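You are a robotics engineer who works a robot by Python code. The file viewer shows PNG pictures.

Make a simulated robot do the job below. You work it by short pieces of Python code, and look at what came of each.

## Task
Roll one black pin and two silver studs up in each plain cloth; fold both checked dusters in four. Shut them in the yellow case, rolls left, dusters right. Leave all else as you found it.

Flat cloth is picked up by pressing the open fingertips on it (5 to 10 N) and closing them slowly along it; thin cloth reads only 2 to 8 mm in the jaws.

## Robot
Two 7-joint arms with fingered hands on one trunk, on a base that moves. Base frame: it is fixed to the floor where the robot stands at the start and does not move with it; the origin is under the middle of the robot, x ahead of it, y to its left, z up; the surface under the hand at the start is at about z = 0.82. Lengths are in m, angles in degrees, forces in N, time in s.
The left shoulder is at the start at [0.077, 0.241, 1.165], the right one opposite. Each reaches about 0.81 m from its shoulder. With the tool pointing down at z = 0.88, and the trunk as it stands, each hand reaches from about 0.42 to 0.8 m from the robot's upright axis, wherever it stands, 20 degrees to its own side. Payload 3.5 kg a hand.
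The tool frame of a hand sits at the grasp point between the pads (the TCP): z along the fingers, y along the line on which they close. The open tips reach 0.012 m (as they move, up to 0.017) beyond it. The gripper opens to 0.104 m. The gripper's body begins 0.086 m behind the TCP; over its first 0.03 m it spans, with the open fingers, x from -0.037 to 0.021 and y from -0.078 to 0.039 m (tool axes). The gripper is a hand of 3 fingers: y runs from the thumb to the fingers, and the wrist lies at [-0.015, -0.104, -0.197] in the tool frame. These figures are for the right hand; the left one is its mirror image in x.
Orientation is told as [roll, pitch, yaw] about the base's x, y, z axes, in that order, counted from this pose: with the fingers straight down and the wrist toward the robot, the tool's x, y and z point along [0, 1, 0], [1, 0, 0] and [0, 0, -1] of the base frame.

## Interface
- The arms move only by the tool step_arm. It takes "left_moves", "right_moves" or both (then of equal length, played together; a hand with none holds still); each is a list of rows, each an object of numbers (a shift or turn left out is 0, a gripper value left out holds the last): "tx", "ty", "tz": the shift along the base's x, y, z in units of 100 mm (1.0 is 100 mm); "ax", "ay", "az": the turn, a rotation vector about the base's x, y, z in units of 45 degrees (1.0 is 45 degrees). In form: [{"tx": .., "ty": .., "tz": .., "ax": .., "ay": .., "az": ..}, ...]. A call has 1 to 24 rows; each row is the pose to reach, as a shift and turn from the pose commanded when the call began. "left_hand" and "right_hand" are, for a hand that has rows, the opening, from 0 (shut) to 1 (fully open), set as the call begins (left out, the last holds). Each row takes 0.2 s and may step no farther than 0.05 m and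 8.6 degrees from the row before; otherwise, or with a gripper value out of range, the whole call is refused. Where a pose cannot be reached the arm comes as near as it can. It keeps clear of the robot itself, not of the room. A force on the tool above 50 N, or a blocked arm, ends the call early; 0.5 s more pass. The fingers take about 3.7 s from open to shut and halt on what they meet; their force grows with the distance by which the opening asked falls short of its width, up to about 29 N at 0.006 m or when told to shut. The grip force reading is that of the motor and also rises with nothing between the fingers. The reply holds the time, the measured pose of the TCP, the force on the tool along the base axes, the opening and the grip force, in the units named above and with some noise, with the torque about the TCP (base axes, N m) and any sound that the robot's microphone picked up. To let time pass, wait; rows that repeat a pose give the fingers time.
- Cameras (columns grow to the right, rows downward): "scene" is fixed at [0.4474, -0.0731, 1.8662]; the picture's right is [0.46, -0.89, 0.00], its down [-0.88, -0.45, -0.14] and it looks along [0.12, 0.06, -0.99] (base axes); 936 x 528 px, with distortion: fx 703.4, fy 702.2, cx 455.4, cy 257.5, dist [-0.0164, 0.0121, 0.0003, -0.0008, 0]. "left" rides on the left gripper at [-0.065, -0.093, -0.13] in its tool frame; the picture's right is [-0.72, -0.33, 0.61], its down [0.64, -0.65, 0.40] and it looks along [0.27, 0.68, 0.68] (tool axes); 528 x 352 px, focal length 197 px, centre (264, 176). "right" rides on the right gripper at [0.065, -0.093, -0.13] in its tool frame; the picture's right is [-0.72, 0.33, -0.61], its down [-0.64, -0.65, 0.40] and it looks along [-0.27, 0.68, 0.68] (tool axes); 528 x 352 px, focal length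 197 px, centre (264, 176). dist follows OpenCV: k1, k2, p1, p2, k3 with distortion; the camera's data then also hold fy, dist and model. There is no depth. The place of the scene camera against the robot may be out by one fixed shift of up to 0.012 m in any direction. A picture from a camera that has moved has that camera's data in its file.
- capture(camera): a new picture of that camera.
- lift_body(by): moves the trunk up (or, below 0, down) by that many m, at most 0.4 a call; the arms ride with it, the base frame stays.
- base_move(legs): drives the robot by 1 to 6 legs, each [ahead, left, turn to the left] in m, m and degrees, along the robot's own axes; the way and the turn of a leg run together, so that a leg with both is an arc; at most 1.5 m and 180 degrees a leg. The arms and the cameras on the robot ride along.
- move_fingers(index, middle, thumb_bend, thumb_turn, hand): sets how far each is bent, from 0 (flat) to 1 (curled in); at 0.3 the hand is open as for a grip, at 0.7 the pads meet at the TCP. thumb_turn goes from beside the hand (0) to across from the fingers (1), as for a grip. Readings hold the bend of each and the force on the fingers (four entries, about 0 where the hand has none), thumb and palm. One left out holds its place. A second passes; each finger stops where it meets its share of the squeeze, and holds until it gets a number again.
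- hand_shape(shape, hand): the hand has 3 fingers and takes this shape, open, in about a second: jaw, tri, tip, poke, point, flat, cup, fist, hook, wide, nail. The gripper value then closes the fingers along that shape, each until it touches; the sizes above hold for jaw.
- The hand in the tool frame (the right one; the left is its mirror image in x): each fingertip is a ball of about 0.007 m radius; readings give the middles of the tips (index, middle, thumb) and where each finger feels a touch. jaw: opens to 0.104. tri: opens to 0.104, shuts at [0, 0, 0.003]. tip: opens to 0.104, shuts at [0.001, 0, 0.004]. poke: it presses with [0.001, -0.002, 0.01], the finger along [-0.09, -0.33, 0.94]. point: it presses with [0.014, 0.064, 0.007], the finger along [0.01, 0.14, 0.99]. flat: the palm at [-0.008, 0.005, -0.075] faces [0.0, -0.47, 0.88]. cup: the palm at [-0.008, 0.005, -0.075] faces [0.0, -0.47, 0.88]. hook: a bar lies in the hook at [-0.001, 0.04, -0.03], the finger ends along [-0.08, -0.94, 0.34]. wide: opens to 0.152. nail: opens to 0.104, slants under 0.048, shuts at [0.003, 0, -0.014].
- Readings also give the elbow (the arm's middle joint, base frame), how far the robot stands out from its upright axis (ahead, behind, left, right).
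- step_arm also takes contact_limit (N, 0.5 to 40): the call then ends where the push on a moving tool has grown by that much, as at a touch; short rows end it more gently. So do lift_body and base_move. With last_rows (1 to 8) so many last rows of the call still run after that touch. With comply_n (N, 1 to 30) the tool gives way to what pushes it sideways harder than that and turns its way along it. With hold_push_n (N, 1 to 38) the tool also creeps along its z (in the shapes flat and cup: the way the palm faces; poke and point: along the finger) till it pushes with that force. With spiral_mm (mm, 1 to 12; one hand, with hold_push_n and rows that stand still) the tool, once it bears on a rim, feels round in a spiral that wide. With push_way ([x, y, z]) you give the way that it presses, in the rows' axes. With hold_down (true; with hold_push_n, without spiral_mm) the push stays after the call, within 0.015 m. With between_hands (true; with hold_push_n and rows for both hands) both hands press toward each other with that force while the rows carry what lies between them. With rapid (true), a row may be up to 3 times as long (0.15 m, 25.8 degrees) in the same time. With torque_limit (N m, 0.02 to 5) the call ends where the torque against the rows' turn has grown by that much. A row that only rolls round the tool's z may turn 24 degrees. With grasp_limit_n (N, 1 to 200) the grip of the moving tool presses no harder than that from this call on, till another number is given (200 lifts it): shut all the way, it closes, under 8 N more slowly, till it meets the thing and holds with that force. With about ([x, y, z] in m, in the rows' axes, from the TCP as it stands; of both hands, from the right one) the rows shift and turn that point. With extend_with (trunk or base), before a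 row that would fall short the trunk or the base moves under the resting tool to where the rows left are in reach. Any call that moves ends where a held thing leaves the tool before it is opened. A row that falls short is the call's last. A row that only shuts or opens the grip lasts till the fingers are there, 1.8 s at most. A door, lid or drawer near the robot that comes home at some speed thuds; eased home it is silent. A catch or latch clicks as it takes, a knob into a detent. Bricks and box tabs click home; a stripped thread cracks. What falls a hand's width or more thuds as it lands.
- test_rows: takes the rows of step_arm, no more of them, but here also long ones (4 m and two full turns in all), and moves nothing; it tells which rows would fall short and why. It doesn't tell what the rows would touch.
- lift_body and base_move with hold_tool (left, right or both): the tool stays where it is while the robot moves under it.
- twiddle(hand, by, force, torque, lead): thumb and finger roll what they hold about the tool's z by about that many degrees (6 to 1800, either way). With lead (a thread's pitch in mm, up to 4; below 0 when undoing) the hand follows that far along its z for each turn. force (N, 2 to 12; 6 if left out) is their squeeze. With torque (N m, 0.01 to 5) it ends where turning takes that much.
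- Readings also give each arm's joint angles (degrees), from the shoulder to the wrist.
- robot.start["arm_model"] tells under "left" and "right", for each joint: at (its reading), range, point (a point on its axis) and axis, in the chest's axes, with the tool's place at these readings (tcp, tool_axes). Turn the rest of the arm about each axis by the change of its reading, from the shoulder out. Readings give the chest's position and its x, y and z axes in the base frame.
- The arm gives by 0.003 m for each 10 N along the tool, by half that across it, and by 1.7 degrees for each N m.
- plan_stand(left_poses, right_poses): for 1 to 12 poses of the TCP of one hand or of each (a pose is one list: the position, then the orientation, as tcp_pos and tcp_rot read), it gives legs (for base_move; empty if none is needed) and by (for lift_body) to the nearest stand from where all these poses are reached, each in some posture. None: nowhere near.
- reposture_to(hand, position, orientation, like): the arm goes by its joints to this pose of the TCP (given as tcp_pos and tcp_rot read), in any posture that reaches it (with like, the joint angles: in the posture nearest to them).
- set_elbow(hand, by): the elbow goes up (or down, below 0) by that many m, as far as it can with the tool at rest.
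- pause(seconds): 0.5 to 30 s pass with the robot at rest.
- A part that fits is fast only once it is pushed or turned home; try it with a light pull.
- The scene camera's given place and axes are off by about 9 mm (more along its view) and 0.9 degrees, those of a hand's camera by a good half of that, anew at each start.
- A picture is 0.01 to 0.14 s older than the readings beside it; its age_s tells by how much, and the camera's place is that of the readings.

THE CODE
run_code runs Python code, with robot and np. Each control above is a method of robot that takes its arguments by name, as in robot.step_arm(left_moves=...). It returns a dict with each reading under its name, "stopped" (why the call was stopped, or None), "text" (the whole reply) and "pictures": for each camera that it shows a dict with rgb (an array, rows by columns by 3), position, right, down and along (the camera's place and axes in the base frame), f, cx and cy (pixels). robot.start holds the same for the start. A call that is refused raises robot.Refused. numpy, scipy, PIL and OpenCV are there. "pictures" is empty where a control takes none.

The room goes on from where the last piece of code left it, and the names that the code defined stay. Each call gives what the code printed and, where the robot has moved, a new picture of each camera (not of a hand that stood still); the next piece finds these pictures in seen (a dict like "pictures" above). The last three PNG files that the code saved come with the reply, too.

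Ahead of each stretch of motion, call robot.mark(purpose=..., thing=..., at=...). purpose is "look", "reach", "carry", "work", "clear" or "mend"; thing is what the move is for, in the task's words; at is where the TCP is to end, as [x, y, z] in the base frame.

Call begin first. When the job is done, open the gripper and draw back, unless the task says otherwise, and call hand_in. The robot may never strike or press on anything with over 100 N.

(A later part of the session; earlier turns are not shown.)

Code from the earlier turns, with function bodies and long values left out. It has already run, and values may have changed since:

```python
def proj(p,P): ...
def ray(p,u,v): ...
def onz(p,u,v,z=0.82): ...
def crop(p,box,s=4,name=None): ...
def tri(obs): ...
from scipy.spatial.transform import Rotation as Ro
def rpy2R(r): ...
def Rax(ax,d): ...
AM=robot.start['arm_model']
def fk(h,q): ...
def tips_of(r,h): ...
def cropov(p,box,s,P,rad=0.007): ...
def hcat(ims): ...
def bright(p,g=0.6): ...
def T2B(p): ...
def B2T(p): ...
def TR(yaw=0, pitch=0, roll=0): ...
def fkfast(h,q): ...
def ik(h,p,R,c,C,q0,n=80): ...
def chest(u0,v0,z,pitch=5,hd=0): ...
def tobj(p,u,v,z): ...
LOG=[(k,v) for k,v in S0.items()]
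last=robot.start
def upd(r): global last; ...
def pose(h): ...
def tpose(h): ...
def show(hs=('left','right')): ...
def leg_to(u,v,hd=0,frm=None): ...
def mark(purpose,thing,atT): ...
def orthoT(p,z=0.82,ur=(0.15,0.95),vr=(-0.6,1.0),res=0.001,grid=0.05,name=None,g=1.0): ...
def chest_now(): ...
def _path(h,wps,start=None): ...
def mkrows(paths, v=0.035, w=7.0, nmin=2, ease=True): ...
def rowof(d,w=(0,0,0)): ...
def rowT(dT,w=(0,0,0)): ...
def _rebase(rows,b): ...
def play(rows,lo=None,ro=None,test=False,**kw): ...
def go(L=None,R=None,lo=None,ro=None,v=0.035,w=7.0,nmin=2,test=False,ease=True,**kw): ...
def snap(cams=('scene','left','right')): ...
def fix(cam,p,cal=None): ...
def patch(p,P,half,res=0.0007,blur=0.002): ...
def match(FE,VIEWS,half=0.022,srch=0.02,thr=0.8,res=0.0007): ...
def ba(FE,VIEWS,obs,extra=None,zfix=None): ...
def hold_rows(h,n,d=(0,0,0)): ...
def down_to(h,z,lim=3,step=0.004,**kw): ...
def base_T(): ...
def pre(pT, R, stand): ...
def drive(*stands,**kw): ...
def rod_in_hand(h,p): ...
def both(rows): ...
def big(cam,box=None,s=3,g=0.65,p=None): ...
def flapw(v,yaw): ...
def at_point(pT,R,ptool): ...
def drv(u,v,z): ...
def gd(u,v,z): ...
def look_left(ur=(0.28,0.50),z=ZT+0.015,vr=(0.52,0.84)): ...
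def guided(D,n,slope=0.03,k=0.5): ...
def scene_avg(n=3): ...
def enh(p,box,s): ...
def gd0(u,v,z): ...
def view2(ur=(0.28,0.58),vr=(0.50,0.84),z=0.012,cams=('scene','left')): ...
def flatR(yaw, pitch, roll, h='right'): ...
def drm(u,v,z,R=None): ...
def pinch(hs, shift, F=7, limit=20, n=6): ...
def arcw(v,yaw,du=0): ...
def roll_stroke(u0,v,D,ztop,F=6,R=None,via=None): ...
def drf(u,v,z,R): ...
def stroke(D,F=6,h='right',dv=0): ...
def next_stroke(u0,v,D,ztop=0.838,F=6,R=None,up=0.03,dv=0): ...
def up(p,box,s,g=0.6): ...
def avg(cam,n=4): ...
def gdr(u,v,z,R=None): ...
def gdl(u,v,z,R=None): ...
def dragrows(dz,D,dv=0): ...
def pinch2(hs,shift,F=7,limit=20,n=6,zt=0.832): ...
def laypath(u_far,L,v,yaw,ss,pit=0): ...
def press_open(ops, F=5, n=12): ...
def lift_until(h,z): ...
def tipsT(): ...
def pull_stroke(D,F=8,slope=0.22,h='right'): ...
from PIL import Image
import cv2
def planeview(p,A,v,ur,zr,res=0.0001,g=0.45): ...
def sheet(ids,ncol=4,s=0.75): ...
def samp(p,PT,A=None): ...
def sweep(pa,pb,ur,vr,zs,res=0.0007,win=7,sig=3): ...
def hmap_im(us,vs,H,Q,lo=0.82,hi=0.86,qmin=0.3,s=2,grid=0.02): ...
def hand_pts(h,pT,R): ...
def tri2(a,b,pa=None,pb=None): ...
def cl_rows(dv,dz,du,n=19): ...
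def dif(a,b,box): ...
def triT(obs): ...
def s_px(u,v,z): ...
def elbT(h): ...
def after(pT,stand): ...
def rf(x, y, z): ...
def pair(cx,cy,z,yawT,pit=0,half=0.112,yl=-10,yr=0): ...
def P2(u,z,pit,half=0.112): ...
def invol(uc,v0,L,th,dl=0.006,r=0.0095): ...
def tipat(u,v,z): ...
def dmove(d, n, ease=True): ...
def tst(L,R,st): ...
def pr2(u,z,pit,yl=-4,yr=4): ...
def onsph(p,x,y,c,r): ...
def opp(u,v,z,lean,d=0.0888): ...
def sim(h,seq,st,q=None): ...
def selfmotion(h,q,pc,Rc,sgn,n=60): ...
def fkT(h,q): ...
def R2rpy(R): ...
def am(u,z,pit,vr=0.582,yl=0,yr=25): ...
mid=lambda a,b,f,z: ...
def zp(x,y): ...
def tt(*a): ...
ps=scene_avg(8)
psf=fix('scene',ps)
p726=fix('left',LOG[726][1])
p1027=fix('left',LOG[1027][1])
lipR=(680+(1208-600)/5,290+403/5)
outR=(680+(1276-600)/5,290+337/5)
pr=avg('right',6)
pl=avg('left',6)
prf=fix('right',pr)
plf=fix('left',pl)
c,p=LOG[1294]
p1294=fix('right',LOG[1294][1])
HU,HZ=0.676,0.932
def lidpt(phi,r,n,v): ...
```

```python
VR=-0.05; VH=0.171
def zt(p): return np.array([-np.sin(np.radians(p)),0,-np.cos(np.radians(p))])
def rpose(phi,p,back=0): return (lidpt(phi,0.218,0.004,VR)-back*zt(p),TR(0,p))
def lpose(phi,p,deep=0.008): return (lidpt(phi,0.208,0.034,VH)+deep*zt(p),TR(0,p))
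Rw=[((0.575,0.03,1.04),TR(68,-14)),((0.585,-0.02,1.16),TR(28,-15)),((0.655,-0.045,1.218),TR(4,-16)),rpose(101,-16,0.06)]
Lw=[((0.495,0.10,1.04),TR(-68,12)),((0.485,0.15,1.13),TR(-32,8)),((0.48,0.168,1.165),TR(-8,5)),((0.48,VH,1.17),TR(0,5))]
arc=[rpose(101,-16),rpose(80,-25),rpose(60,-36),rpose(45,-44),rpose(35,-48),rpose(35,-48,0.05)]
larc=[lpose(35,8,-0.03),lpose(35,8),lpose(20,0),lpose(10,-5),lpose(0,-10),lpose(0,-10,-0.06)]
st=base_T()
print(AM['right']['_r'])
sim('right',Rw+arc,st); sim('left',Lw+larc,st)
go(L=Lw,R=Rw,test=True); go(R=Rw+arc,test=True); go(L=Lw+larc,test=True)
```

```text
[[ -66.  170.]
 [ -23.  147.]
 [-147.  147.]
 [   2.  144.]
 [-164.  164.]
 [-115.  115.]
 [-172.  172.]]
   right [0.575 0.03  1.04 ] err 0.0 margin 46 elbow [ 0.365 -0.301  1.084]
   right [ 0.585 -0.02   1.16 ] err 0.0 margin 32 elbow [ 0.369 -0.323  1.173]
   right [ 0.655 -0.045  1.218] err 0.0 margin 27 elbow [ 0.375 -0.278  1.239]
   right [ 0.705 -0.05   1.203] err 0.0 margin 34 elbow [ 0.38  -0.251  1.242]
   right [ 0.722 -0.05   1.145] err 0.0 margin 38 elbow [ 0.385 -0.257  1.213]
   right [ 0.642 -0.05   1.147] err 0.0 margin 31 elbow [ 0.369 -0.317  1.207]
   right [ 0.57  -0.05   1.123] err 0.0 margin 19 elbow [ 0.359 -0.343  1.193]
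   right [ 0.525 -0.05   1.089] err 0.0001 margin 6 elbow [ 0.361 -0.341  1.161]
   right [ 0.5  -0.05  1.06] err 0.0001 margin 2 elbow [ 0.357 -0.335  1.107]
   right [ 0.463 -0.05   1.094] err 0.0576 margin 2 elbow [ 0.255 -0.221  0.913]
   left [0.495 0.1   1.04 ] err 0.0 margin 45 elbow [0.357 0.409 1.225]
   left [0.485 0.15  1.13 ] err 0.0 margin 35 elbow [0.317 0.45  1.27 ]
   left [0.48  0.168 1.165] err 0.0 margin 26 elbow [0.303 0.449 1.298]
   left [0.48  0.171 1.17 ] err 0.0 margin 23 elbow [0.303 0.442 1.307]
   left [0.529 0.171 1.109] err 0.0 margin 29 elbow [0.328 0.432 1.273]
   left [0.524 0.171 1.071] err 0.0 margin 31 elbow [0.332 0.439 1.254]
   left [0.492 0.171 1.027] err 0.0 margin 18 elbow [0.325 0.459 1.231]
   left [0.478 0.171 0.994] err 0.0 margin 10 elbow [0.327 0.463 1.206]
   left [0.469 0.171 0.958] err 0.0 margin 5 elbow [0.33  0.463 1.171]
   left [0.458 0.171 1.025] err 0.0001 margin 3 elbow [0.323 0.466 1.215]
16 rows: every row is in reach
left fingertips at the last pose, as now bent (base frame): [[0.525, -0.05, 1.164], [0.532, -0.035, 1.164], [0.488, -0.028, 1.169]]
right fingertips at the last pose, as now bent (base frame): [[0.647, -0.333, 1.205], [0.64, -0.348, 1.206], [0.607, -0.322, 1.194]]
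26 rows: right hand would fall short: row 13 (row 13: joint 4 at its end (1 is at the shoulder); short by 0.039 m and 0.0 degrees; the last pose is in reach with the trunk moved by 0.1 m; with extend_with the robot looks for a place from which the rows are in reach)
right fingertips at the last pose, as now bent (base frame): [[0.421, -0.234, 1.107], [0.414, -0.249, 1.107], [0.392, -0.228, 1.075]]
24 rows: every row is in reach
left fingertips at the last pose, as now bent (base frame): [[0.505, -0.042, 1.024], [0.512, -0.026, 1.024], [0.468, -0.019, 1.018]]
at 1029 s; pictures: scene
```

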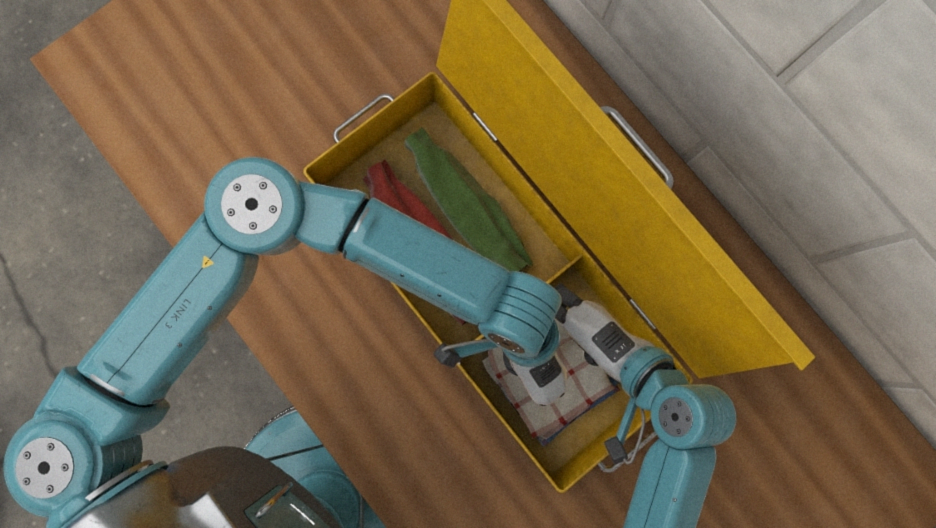

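```python
arc=[rpose(101,-16),rpose(80,-22),rpose(60,-29),rpose(45,-35)]
rout=[(lidpt(46,0.265,0.004,VR),TR(0,-30)),((0.49,-0.12,1.16),TR(8,-10))]
Lw=[((0.495,0.10,1.04),TR(-68,12)),((0.485,0.15,1.13),TR(-32,10)),((0.485,0.168,1.17),TR(-8,10)),((0.49,VH,1.18),TR(0,10))]
larc=[lpose(45,15,-0.03),lpose(45,15),lpose(25,9),lpose(10,4),lpose(0,0),lpose(0,0,-0.06)]
sim('right',Rw+arc+rout,st); sim('left',Lw+larc,st)
go(L=Lw,R=Rw,test=True); go(R=Rw+arc+rout,test=True); go(L=Lw+larc,test=True)
# clearance of both hands from the open lid on the way up
P_,W_=_path('right',Rw); rows=mkrows({'left':_path('left',Lw),'right':_path('right',Rw)})
print(len(rows['right']))
def poses_of(h,rows):
    p0,R0_=pose(h); out=[]
    for r in rows:
        out.append((B2T(p0+0.1*np.array([r.get('tx',0),r.get('ty',0),r.get('tz',0)])),Ro.from_rotvec(np.radians(45)*np.array([r.get('ax',0),r.get('ay',0),r.get('az',0)])).as_matrix()@R0_))
    return out
fing=np.array([[x,y,z] for x in (-0.025,0.02) for y,z in ((0.036,0.011),(0.06,-0.02),(0.072,-0.05),(0.06,-0.09),(-0.036,0.011),(-0.06,-0.05))])
for (pl_,Rl_),(pr_,Rr_) in zip(poses_of('left',rows['left']),poses_of('right',rows['right'])):
    pts=pr_+B2T((Rr_@fing.T).T); ptl=pl_+B2T((Rl_@(fing*[-1,1,1]).T).T)
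    low=pts[pts[:,2]<1.178]
    cl=hand_pts('left',pl_,Rl_)['cam']; cr=hand_pts('right',pr_,Rr_)['cam']
    allL=np.r_[ptl,[v for v in hand_pts('left',pl_,Rl_).values()]]; allR=np.r_[pts,[v for v in hand_pts('right',pr_,Rr_).values()]]
    print(pr_.round(3),'max u below lip',low[:,0].max().round(3) if len(low) else None,'zmin',pts[:,2].min().round(3),'hands gap',np.linalg.norm(allL[:,None]-allR[None],axis=2).min().round(3),'cams',np.linalg.norm(cl-cr).round(3))
```

```text
right [0.575 0.03  1.04 ] err 0.0 margin 46 elbow [ 0.365 -0.301  1.084]
   right [ 0.585 -0.02   1.16 ] err 0.0 margin 32 elbow [ 0.369 -0.323  1.173]
   right [ 0.655 -0.045  1.218] err 0.0 margin 27 elbow [ 0.375 -0.278  1.239]
   right [ 0.705 -0.05   1.203] err 0.0 margin 34 elbow [ 0.38  -0.251  1.242]
   right [ 0.722 -0.05   1.145] err 0.0 margin 38 elbow [ 0.385 -0.257  1.213]
   right [ 0.642 -0.05   1.147] err 0.0 margin 30 elbow [ 0.37  -0.313  1.212]
   right [ 0.57  -0.05   1.123] err 0.0 margin 22 elbow [ 0.358 -0.341  1.208]
   right [ 0.525 -0.05   1.089] err 0.0 margin 9 elbow [ 0.358 -0.343  1.197]
   right [ 0.495 -0.05   1.125] err 0.0001 margin 7 elbow [ 0.347 -0.342  1.252]
   right [ 0.49 -0.12  1.16] err 0.0 margin 19 elbow [ 0.288 -0.415  1.26 ]
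   left [0.495 0.1   1.04 ] err 0.0 margin 45 elbow [0.357 0.409 1.225]
   left [0.485 0.15  1.13 ] err 0.0 margin 34 elbow [0.32  0.445 1.273]
   left [0.485 0.168 1.17 ] err 0.0 margin 24 elbow [0.309 0.437 1.303]
   left [0.49  0.171 1.18 ] err 0.0 margin 22 elbow [0.309 0.429 1.313]
   left [0.561 0.171 1.132] err 0.0 margin 26 elbow [0.343 0.4   1.283]
   left [0.551 0.171 1.095] err 0.0 margin 28 elbow [0.343 0.412 1.266]
   left [0.501 0.171 1.043] err 0.0 margin 29 elbow [0.329 0.448 1.244]
   left [0.477 0.171 0.994] err 0.0 margin 17 elbow [0.328 0.459 1.216]
   left [0.468 0.171 0.958] err 0.0 margin 11 elbow [0.33  0.462 1.187]
   left [0.468 0.171 1.026] err 0.0 margin 13 elbow [0.323 0.463 1.225]
16 rows: every row is in reach
left fingertips at the last pose, as now bent (base frame): [[0.533, -0.054, 1.172], [0.54, -0.039, 1.172], [0.497, -0.032, 1.181]]
right fingertips at the last pose, as now bent (base frame): [[0.647, -0.333, 1.205], [0.64, -0.348, 1.206], [0.607, -0.322, 1.194]]
28 rows: every row is in reach
right fingertips at the last pose, as now bent (base frame): [[0.422, -0.308, 1.16], [0.418, -0.324, 1.161], [0.38, -0.302, 1.153]]
25 rows: every row is in reach
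left fingertips at the last pose, as now bent (base frame): [[0.514, -0.046, 1.022], [0.521, -0.03, 1.022], [0.477, -0.023, 1.023]]
16
[0.584 0.056 0.963] max u below lip 0.613 zmin 0.943 hands gap 0.028 cams 0.205
[0.579 0.047 0.992] max u below lip 0.614 zmin 0.972 hands gap 0.024 cams 0.208
[0.576 0.037 1.019] max u below lip 0.616 zmin 0.999 hands gap 0.038 cams 0.209
[0.575 0.029 1.043] max u below lip 0.621 zmin 1.024 hands gap 0.035 cams 0.206
[0.575 0.021 1.065] max u below lip 0.625 zmin 1.046 hands gap 0.032 cams 0.201
[0.576 0.013 1.087] max u below lip 0.63 zmin 1.067 hands gap 0.035 cams 0.195
[0.577 0.005 1.107] max u below lip 0.634 zmin 1.087 hands gap 0.049 cams 0.187
[ 0.579 -0.003  1.126] max u below lip 0.635 zmin 1.106 hands gap 0.072 cams 0.179
[ 0.582 -0.012  1.144] max u below lip 0.627 zmin 1.124 hands gap 0.085 cams 0.17
[ 0.586 -0.021  1.162] max u below lip 0.63 zmin 1.142 hands gap 0.103 cams 0.161
[ 0.597 -0.029  1.182] max u below lip 0.576 zmin 1.162 hands gap 0.129 cams 0.151
[ 0.617 -0.036  1.202] max u below lip None zmin 1.182 hands gap 0.145 cams 0.147
[ 0.642 -0.042  1.216] max u below lip None zmin 1.195 hands gap 0.141 cams 0.151
[ 0.668 -0.047  1.216] max u below lip None zmin 1.196 hands gap 0.14 cams 0.162
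[ 0.693 -0.049  1.208] max u below lip None zmin 1.188 hands gap 0.141 cams 0.176
[ 0.705 -0.05   1.203] max u below lip None zmin 1.182 hands gap 0.143 cams 0.184
at 1029 s; pictures: scene
```

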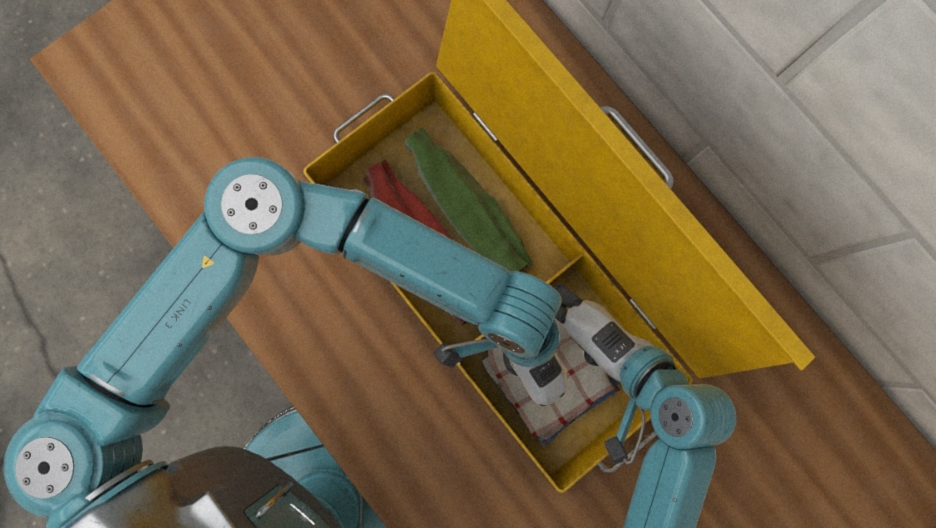

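```python
Rw=[((0.587,0.012,1.01),TR(83,-14)),((0.585,-0.042,1.14),TR(42,-15)),((0.645,-0.05,1.22),TR(7,-16)),rpose(101,-16,0.06)]
Lw=[((0.498,0.12,1.00),TR(-85,13)),((0.488,0.178,1.10),TR(-50,11)),((0.487,0.175,1.17),TR(-12,10)),((0.49,VH,1.18),TR(0,10))]
rows=mkrows({'left':_path('left',Lw),'right':_path('right',Rw)},v=0.04,w=7.5)
fing=np.array([[x,y,z] for x in (-0.028,0,0.024) for y,z in ((0.036,0.011),(0.05,-0.005),(0.06,-0.02),(0.072,-0.05),(0.065,-0.07),(0.06,-0.09),(0.039,-0.11),(0,-0.1),(-0.036,0.011),(-0.05,-0.02),(-0.06,-0.05),(-0.078,-0.1))])
gaps=[];lows=[]
for (pl_,Rl_),(pr_,Rr_) in zip(poses_of('left',rows['left']),poses_of('right',rows['right'])):
    pts=pr_+B2T((Rr_@fing.T).T); ptl=pl_+B2T((Rl_@(fing*[-1,1,1]).T).T)
    low=pts[pts[:,2]<1.178]; lows.append(low[:,0].max().round(3) if len(low) else 0)
    gaps.append(np.linalg.norm(ptl[:,None]-pts[None],axis=2).min().round(3))
print(gaps,lows)
t=play(rows,test=True)
if 'every row is in reach' in t and min(gaps)>0.027 and max(lows)<0.67:
    mark('reach','lid of the yellow case (its top edge)',rpose(101,-16)[0])
    play(rows,lo=0.034,ro=0.046); show(); print(elbT('left'),elbT('right')); tipsT()
pl=avg('left',4); pr=avg('right',4); ps=scene_avg(3)
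hcat([up(pl,(0,0,528,352),1.6,0.7),up(pr,(0,0,528,352),1.6,0.7)]).save('a.png')
```

```text
[np.float64(0.033), np.float64(0.038), np.float64(0.037), np.float64(0.044), np.float64(0.064), np.float64(0.087), np.float64(0.11), np.float64(0.124), np.float64(0.133), np.float64(0.144), np.float64(0.157), np.float64(0.161), np.float64(0.168), np.float64(0.174), np.float64(0.177), np.float64(0.178)] [np.float64(0.616), np.float64(0.62), np.float64(0.624), np.float64(0.628), np.float64(0.632), np.float64(0.636), np.float64(0.638), np.float64(0.642), np.float64(0.643), np.float64(0.642), np.float64(0.588), 0, 0, 0, 0, 0]
16 rows: every row is in reach
left fingertips at the last pose, as now bent (base frame): [[0.533, -0.054, 1.172], [0.54, -0.039, 1.172], [0.497, -0.032, 1.181]]
right fingertips at the last pose, as now bent (base frame): [[0.647, -0.333, 1.205], [0.64, -0.348, 1.206], [0.607, -0.322, 1.194]]
left T [0.4901 0.1707 1.1794] ypr [ 0.1 10.4  0.1] F [0.8 0.2 0.6] open 0.0329 grip 0.0 q [140  35 -99 102 101 -87  65]
right T [ 0.7054 -0.0504  1.2031] ypr [  0.  -16.2  -0. ] F [-0.6 -0.1 -0.5] open 0.0462 grip 0.1 q [106  11 -59  65  42 -85  43]
t 1032.6 base [0.0139 0.0299] -0.2 stopped None
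[0.292 0.426 1.337] [ 0.387 -0.241  1.218]
left [[0.5124, 0.1657, 1.171], [0.4641, 0.1702, 1.1811]] [0.0, 0.0, 0.0, 0.0, 0.0, 0.0]
right [[0.7354, -0.0444, 1.208], [0.6764, -0.0505, 1.1914]] [0.1, 0.0, 0.1, 0.0, 0.1, 0.0]
at 1033 s; pictures: scene, right, left, a.png
```

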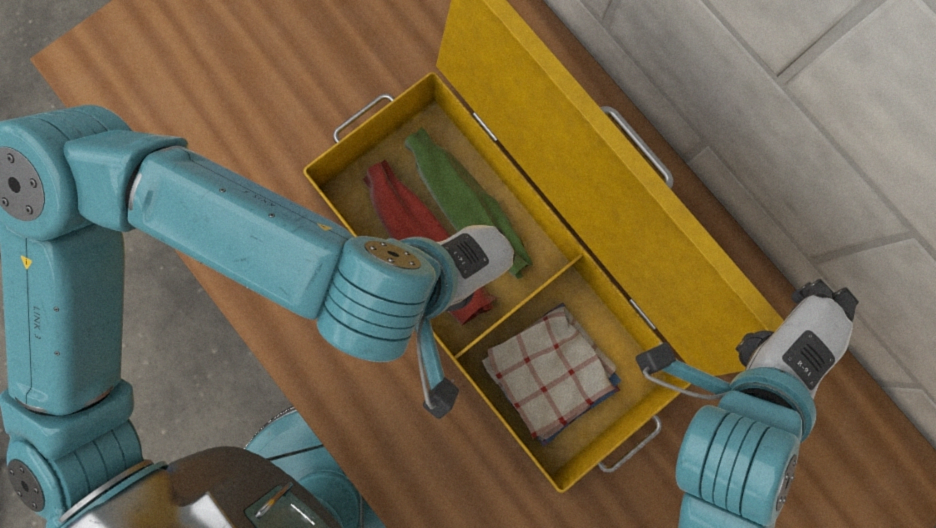

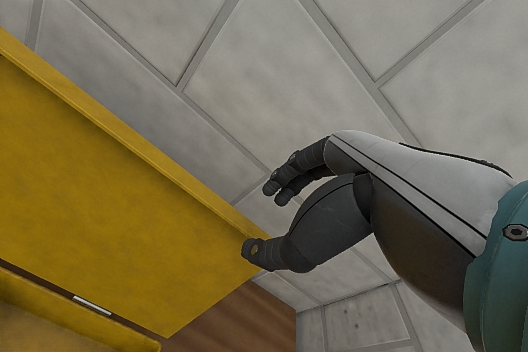

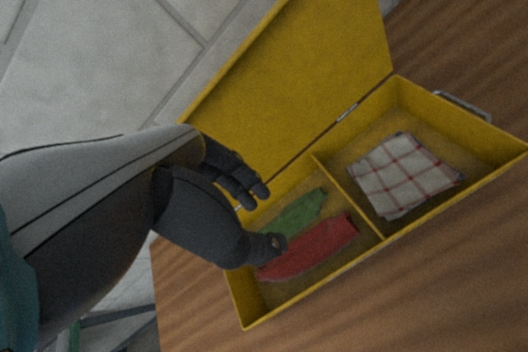

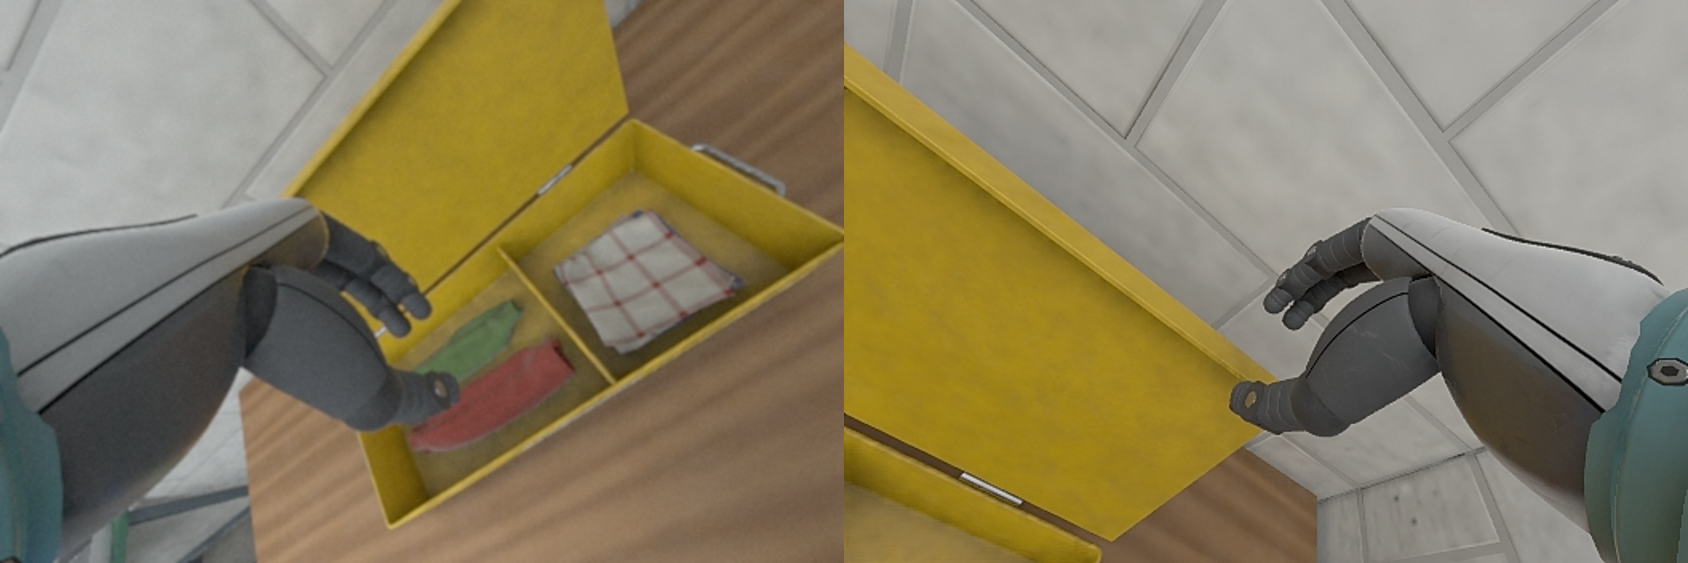

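```python
ps=scene_avg(8); psf=fix('scene',ps); pr=avg('right',6); prf=fix('right',pr); pl=avg('left',8)
hcat([orthoT(psf,0.838,(0.42,0.70),(-0.14,0.14),0.00035,0.02,g=0.7),up(pl,(240,110,480,300),4,0.7)]).save('a.png')
im=np.array(up(pr,(0,0,330,352),3,0.7))
for (r,n,col) in ((0.241,-0.018,(255,0,0)),(0.241,0.005,(0,0,255)),(0,0,(0,255,0))):
    pts=proj(prf,T2B(np.array([lidpt(101,r,n,v) for v in np.arange(-0.11,0.3,0.02)])))
    for x,y in pts:
        if abs(x)<2000 and abs(y)<2000: cv2.circle(im,(int((x+0.5)*3),int((y+0.5)*3)),2,col,-1)
Image.fromarray(im).save('b.png')
```

```text
at 1033 s; pictures: a.png, b.png
```

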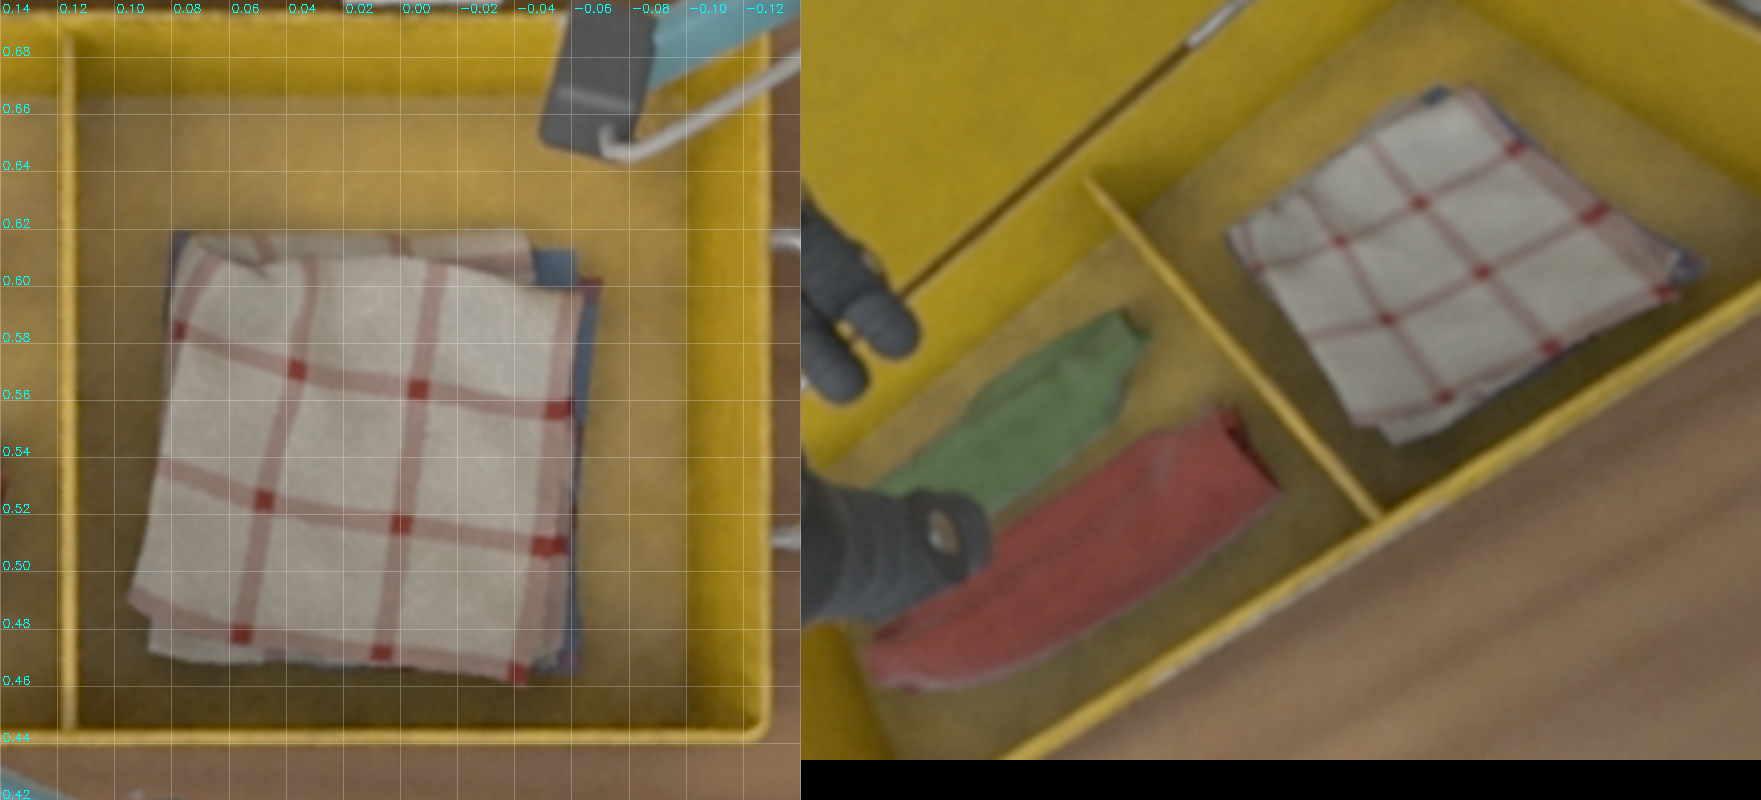

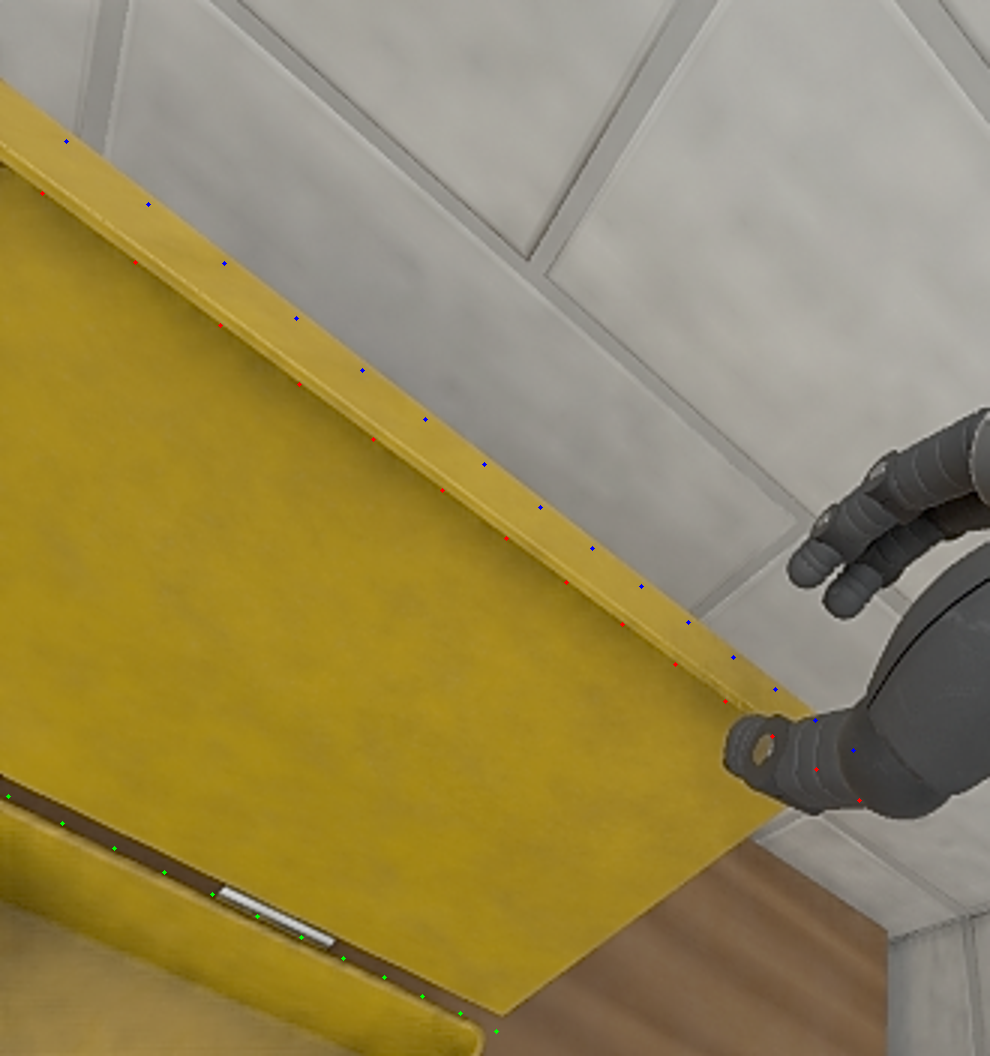

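```python
HZ=0.9345
go(R=[rpose(101,-16)],v=0.016); show(['right']); tipsT()
mark('work','lid of the yellow case (swing it forward)',rpose(45,-35)[0])
play({'right':[rowT((0,0,0))]*3},ro=0.016,grasp_limit_n=6); show(['right']); tipsT()
pr=avg('right',4); up(pr,(150,130,370,320),4,0.7).save('a.png')
```

```text
right T [ 0.7216 -0.0499  1.1472] ypr [  0.  -16.3  -0. ] F [-0.2 -0.4 -0.4] open 0.0462 grip 0.0 q [100  12 -60  67  38 -81  45]
t 1034.2 base [0.0139 0.0299] -0.2 stopped None
left [[0.5126, 0.166, 1.1713], [0.4643, 0.1705, 1.1814]] [0.0, 0.1, 0.0, 0.0, 0.0, 0.0]
right [[0.7516, -0.0439, 1.1521], [0.6926, -0.05, 1.1354]] [0.1, 0.0, 0.0, 0.0, 0.0, 0.0]
right T [ 0.7204 -0.0496  1.1474] ypr [  0.  -16.2  -0. ] F [-3.4 -0.3 -1. ] open 0.0182 grip 5.6 q [100  12 -60  67  38 -81  45]
t 1036.1 base [0.0138 0.03  ] -0.2 stopped None
left [[0.5121, 0.166, 1.1714], [0.4639, 0.1705, 1.1815]] [0.0, 0.1, 0.0, 0.1, 0.1, 0.0]
right [[0.7321, -0.0433, 1.1493], [0.7071, -0.0495, 1.1418]] [0.0, 0.0, 0.1, 0.0, 2.9, 0.0]
at 1036 s; pictures: scene, right, a.png
```

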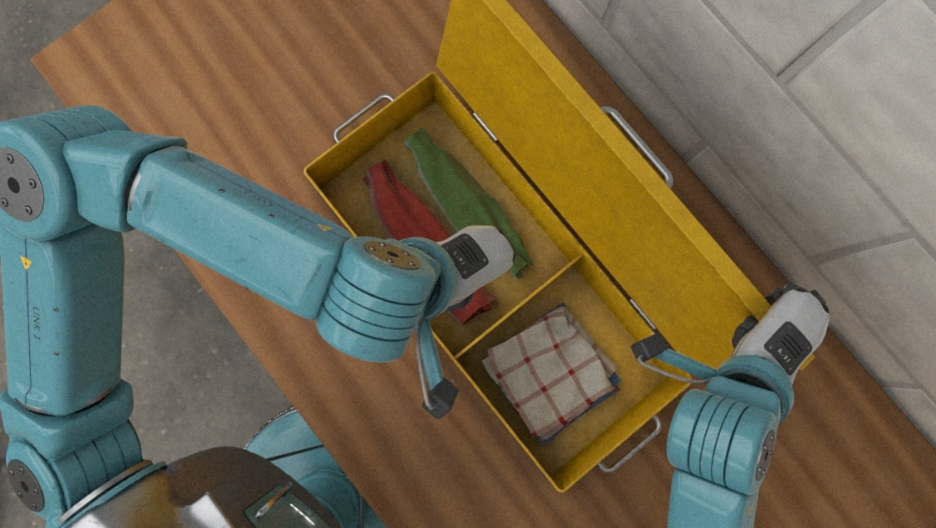

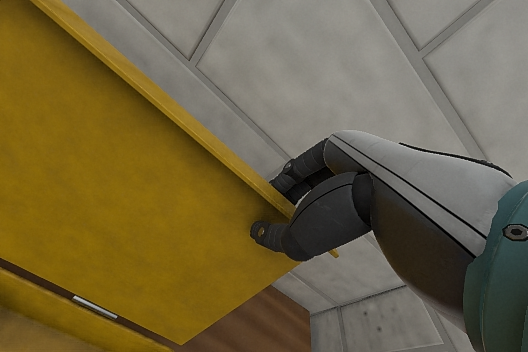

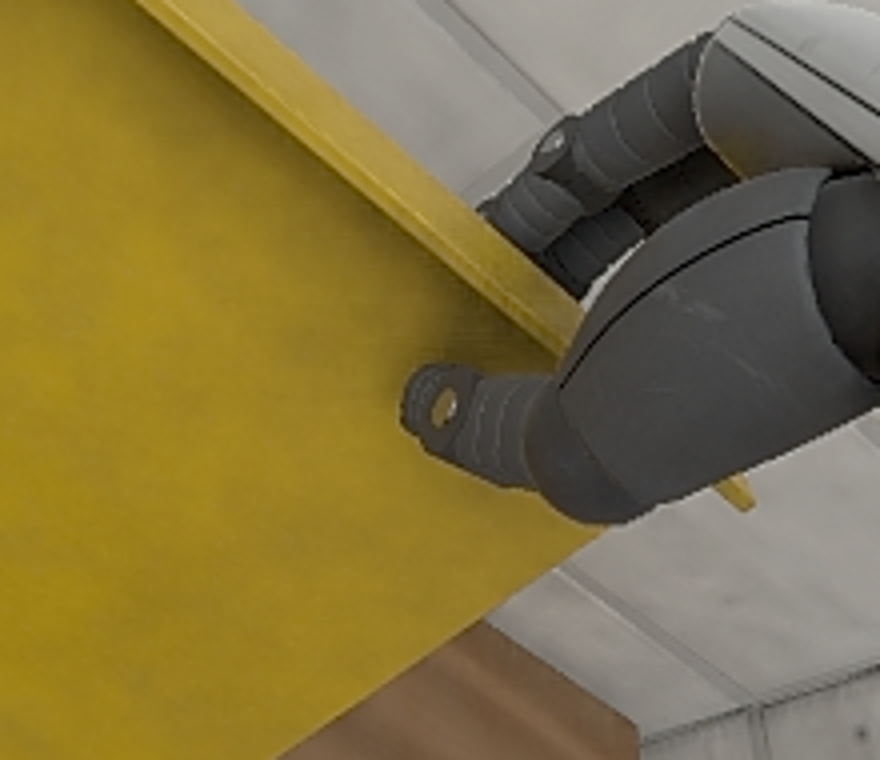

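```python
print(last['text'][:2500])
```

```text
clock: 1036.1
left_tcp_pos: [0.5173, -0.0403, 1.1798]
left_tcp_rot: [0.1, 10.4, -23.7]
left_contact_force: [1.1, -0.2, 0.6]
left_mean force: [0.94, -0.43, 0.68]
left_wrist_torque: [0.06, 0.18, -0.08]
left_opening: 0.0329
left_grip_force: 0.1
left_shape: jaw
left_bend: [0.57, 0.57, 0.58, 1.0]
left_finger forces: [0.0, 0.1, 0.0, 0.1, 0.1, 0.0]
left_fingertips: [[-0.005, 0.0234, 0.0042], [0.0113, 0.0241, 0.0047], [-0.0005, -0.0259, 0.003]]
left_joint angles: [140.4, 35.5, -99.3, 101.8, 101.5, -87.1, 65.1]
left_elbow: [0.439, 0.273, 1.337]
right_tcp_pos: [0.6397, -0.335, 1.1474]
right_tcp_rot: [0.0, -16.2, -23.7]
right_contact_force: [-3.2, 1.1, -1.0]
right_mean force: [-1.01, 0.0, -0.53]
right_wrist_torque: [0.01, -0.14, 0.05]
right_opening: 0.0182
right_grip_force: 5.6
right_shape: jaw
right_bend: [0.7, 0.66, 0.62, 1.0]
right_finger forces: [0.0, 0.0, 0.1, 0.0, 2.9, 0.0]
right_fingertips: [[0.0063, 0.0118, 0.0014], [-0.0108, 0.0126, 0.0034], [0.0001, -0.0143, 0.0017]]
right_touch: [-, -, [0.0004, -0.0085, 0.0034]]
right_joint angles: [99.7, 12.0, -60.4, 67.1, 38.3, -80.8, 45.3]
right_elbow: [0.259, -0.381, 1.184]
right joints allow a turn about the tool's z of: [50.0, -70.0]
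trunk travel left (down, up): [-0.264, 0.49]
robot x, y, heading: [0.0247, 0.0219, -23.9]
stands out: [0.75, 0.24, 0.46, 0.36]
chest position: [0.0787, 0.0033, 1.1704]
chest axes: [[0.9031, -0.3996, -0.1574], [0.4046, 0.9145, 0.0], [0.1439, -0.0637, 0.9875]]
at 1036 s; pictures: none, as the robot has not moved
```

```python
pp=lambda phi: np.interp(phi,[45,60,80,101],[-35,-29,-22,-16])
W=[rpose(f,pp(f)) for f in (94,86,78,70)]
go(R=W,v=0.016); show(['right']); tipsT(); print(last.get('right_touch'))
pr=avg('right',3); pl=avg('left',4); hcat([up(pr,(100,60,400,330),2.8,0.7),up(pl,(100,0,528,300),2.2,0.7)]).save('a.png')
```

```text
right T [ 0.6065 -0.0505  1.1401] ypr [  0.1 -25.6  -0.1] F [-0.3 -0.9 -1.2] open 0.0152 grip 0.0 q [ 94  25 -63 110  31 -96  65]
t 1038.4 base [0.0139 0.0299] -0.2 stopped None
left [[0.5125, 0.1661, 1.1711], [0.4643, 0.1706, 1.1812]] [0.0, 0.0, 0.0, 0.0, 0.0, 0.1]
right [[0.6214, -0.0445, 1.1431], [0.5938, -0.0509, 1.1307]] [0.0, 0.0, 0.1, 0.1, 1.0, 0.0]
[None, None, [0.0011, -0.0176, -0.0237]]
at 1038 s; pictures: scene, right, a.png
```

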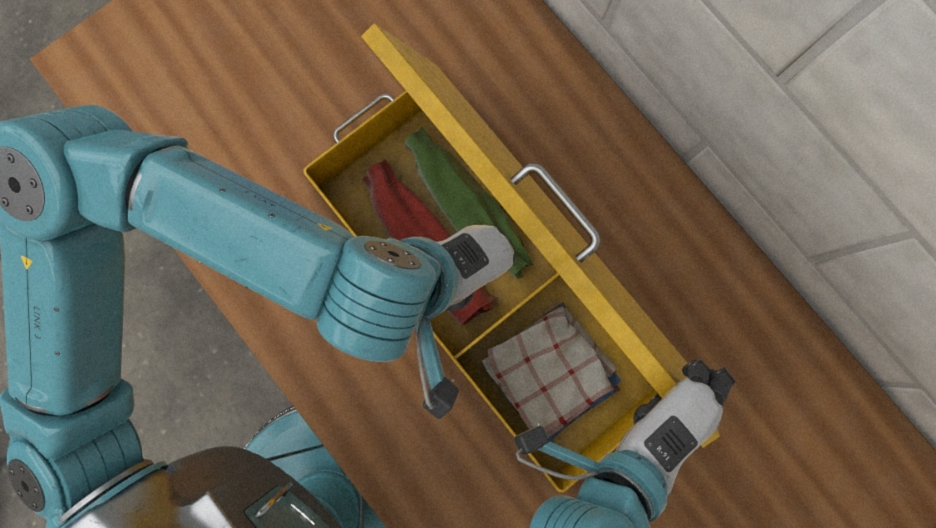

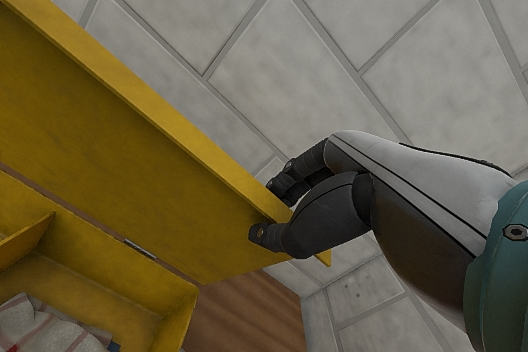

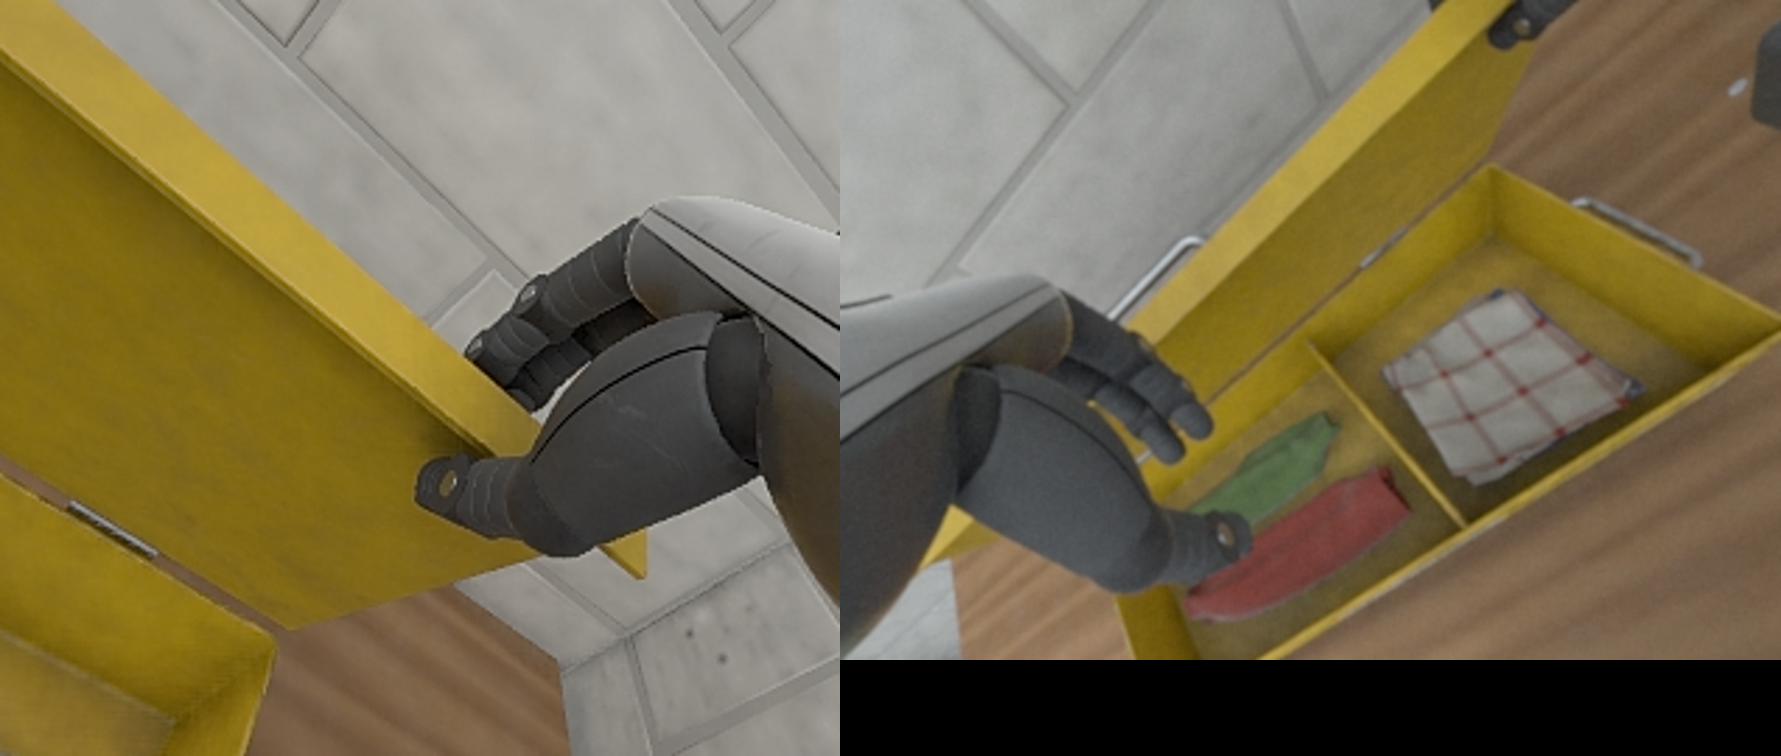

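```python
pl=avg('left',8); plf=fix('left',pl); ps=scene_avg(4); psf=fix('scene',ps)
print('spot on table plane',B2T(onz(plf,507.7,39.5,0.822)).round(3))
p_,R_=tpose('right')[0],pose('right')[1]
print('right cam',hand_pts('right',p_,R_)['cam'].round(3),proj(plf,T2B(hand_pts('right',p_,R_)['cam'])))
hcat([up(pl,(468,0,528,80),9,0.7),up(pl,(210,90,290,160),9,0.7)]).save('a.png')
up(ps,(490,150,620,280),6,0.8).save('b.png')
```

```text
spot on table plane [ 0.628 -0.313  0.822]
right cam [0.466 0.015 1.217] [[517.8729  29.5166]]
at 1038 s; pictures: a.png, b.png
```

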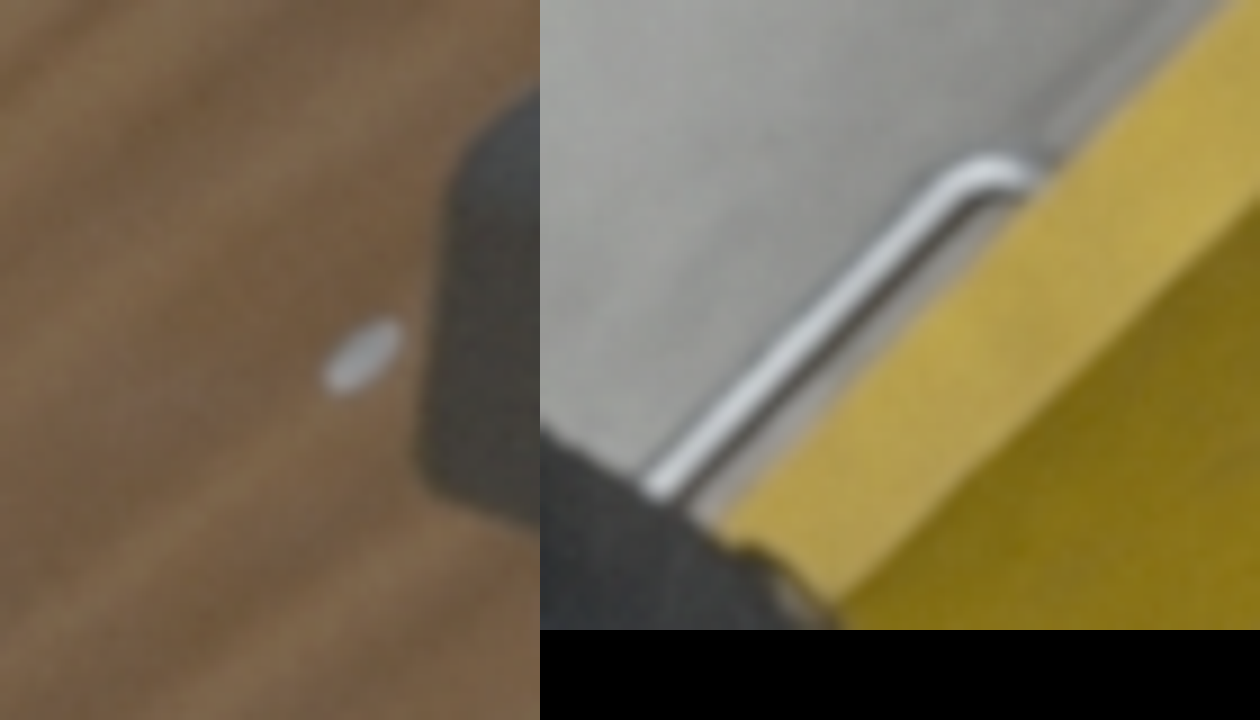

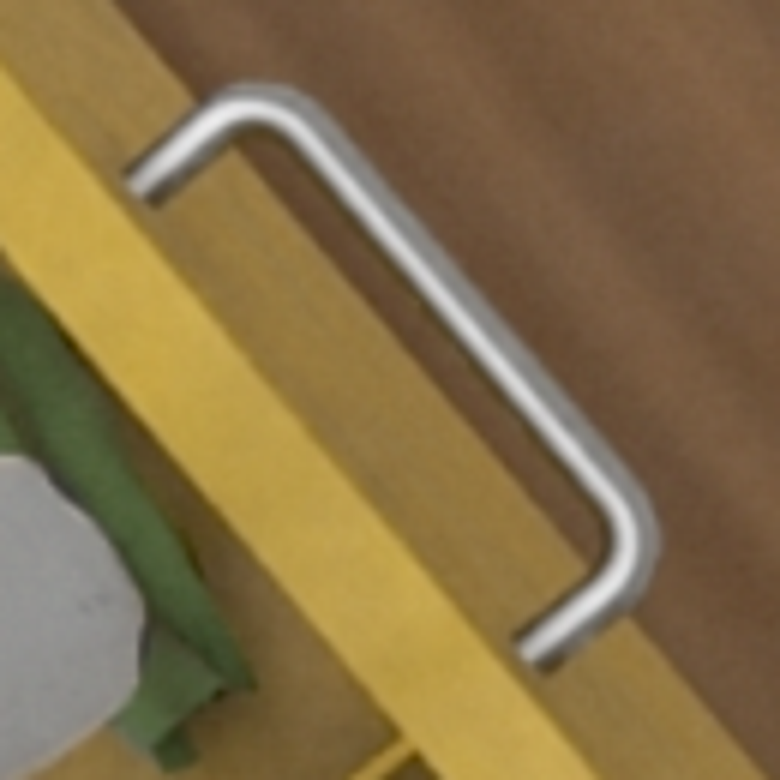

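```python
def line_uz(obs,v):
    # obs: list of (pic,(x1,y1),(x2,y2)): planes through a line that runs along v; returns (u,z) at v
    A=[];b=[]
    for p,a,c in obs:
        o,d1=ray(p,*a); _,d2=ray(p,*c); o=B2T(o); n=np.cross(B2T(d1),B2T(d2)); n/=np.linalg.norm(n)
        A.append([n[0],n[2]]); b.append(n@o-n[1]*v)
    return np.linalg.lstsq(np.array(A),np.array(b),rcond=None)[0]
S=lambda x,y:(490+x/6-0.42,150+y/6-0.42); Lc=lambda x,y:(210+(x-540)/9-0.44,90+y/9-0.44)
bar=line_uz([(psf,S(325,145),S(612,480)),(plf,Lc(672,484),Lc(945,203))],0.16)
edge=line_uz([(psf,S(0,65),S(590,765)),(plf,Lc(722,528),Lc(1235,5))],0.16)
lip=line_uz([(psf,S(0,245),S(440,778)),(plf,Lc(835,603),Lc(1278,198))],0.16)
print(bar,edge,lip)
for x in (bar,edge,lip):
    d=x-[HU,HZ]; print('radius',np.linalg.norm(d).round(4),'angle',np.degrees(np.arctan2(d[1],-d[0])).round(1))
print('ends',B2T(onz(psf,*S(142,188),bar[1]-0.012)),B2T(onz(psf,*S(535,655),bar[1]-0.012)))
W=[rpose(f,pp(f)) for f in (62,53,45)]
go(R=W,v=0.016,ro=0.020); show(); tipsT(); print(last.get('right_touch'))
pl=avg('left',8); plf=fix('left',pl); ps=scene_avg(4); psf=fix('scene',ps)
up(pl,(200,100,400,300),4.5,0.7).save('a.png'); up(ps,(400,170,580,350),5,0.8).save('b.png')
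```

```text
[0.6413 1.1381] [0.5998 1.1614] [0.5799 1.1558]
radius 0.2066 angle 80.3
radius 0.2394 angle 71.4
radius 0.2413 angle 66.5
ends [0.613  0.2243 1.1261] [0.6132 0.1134 1.1261]
left T [0.4901 0.1711 1.1797] ypr [ 0.  10.4  0.1] F [ 0.1 -0.7  0.8] open 0.0329 grip 0.0 q [140  36 -99 102 102 -87  65]
right T [ 0.5239 -0.0506  1.0913] ypr [ -0.2 -34.7   0. ] F [-0.5 -0.8 -2.2] open 0.019 grip 0.0 q [  86   30  -72  135   15 -108   78]
t 1040.6 base [0.0139 0.0299] -0.2 stopped None
left [[0.5124, 0.1662, 1.1713], [0.4641, 0.1707, 1.1814]] [0.1, 0.0, 0.0, 0.1, 0.0, 0.0]
right [[0.5402, -0.0444, 1.0976], [0.5107, -0.051, 1.0789]] [0.0, 0.0, 0.1, 0.1, 2.2, 0.1]
[None, None, [0.0016, -0.0182, -0.0196]]
at 1041 s; pictures: scene, right, a.png, b.png
```

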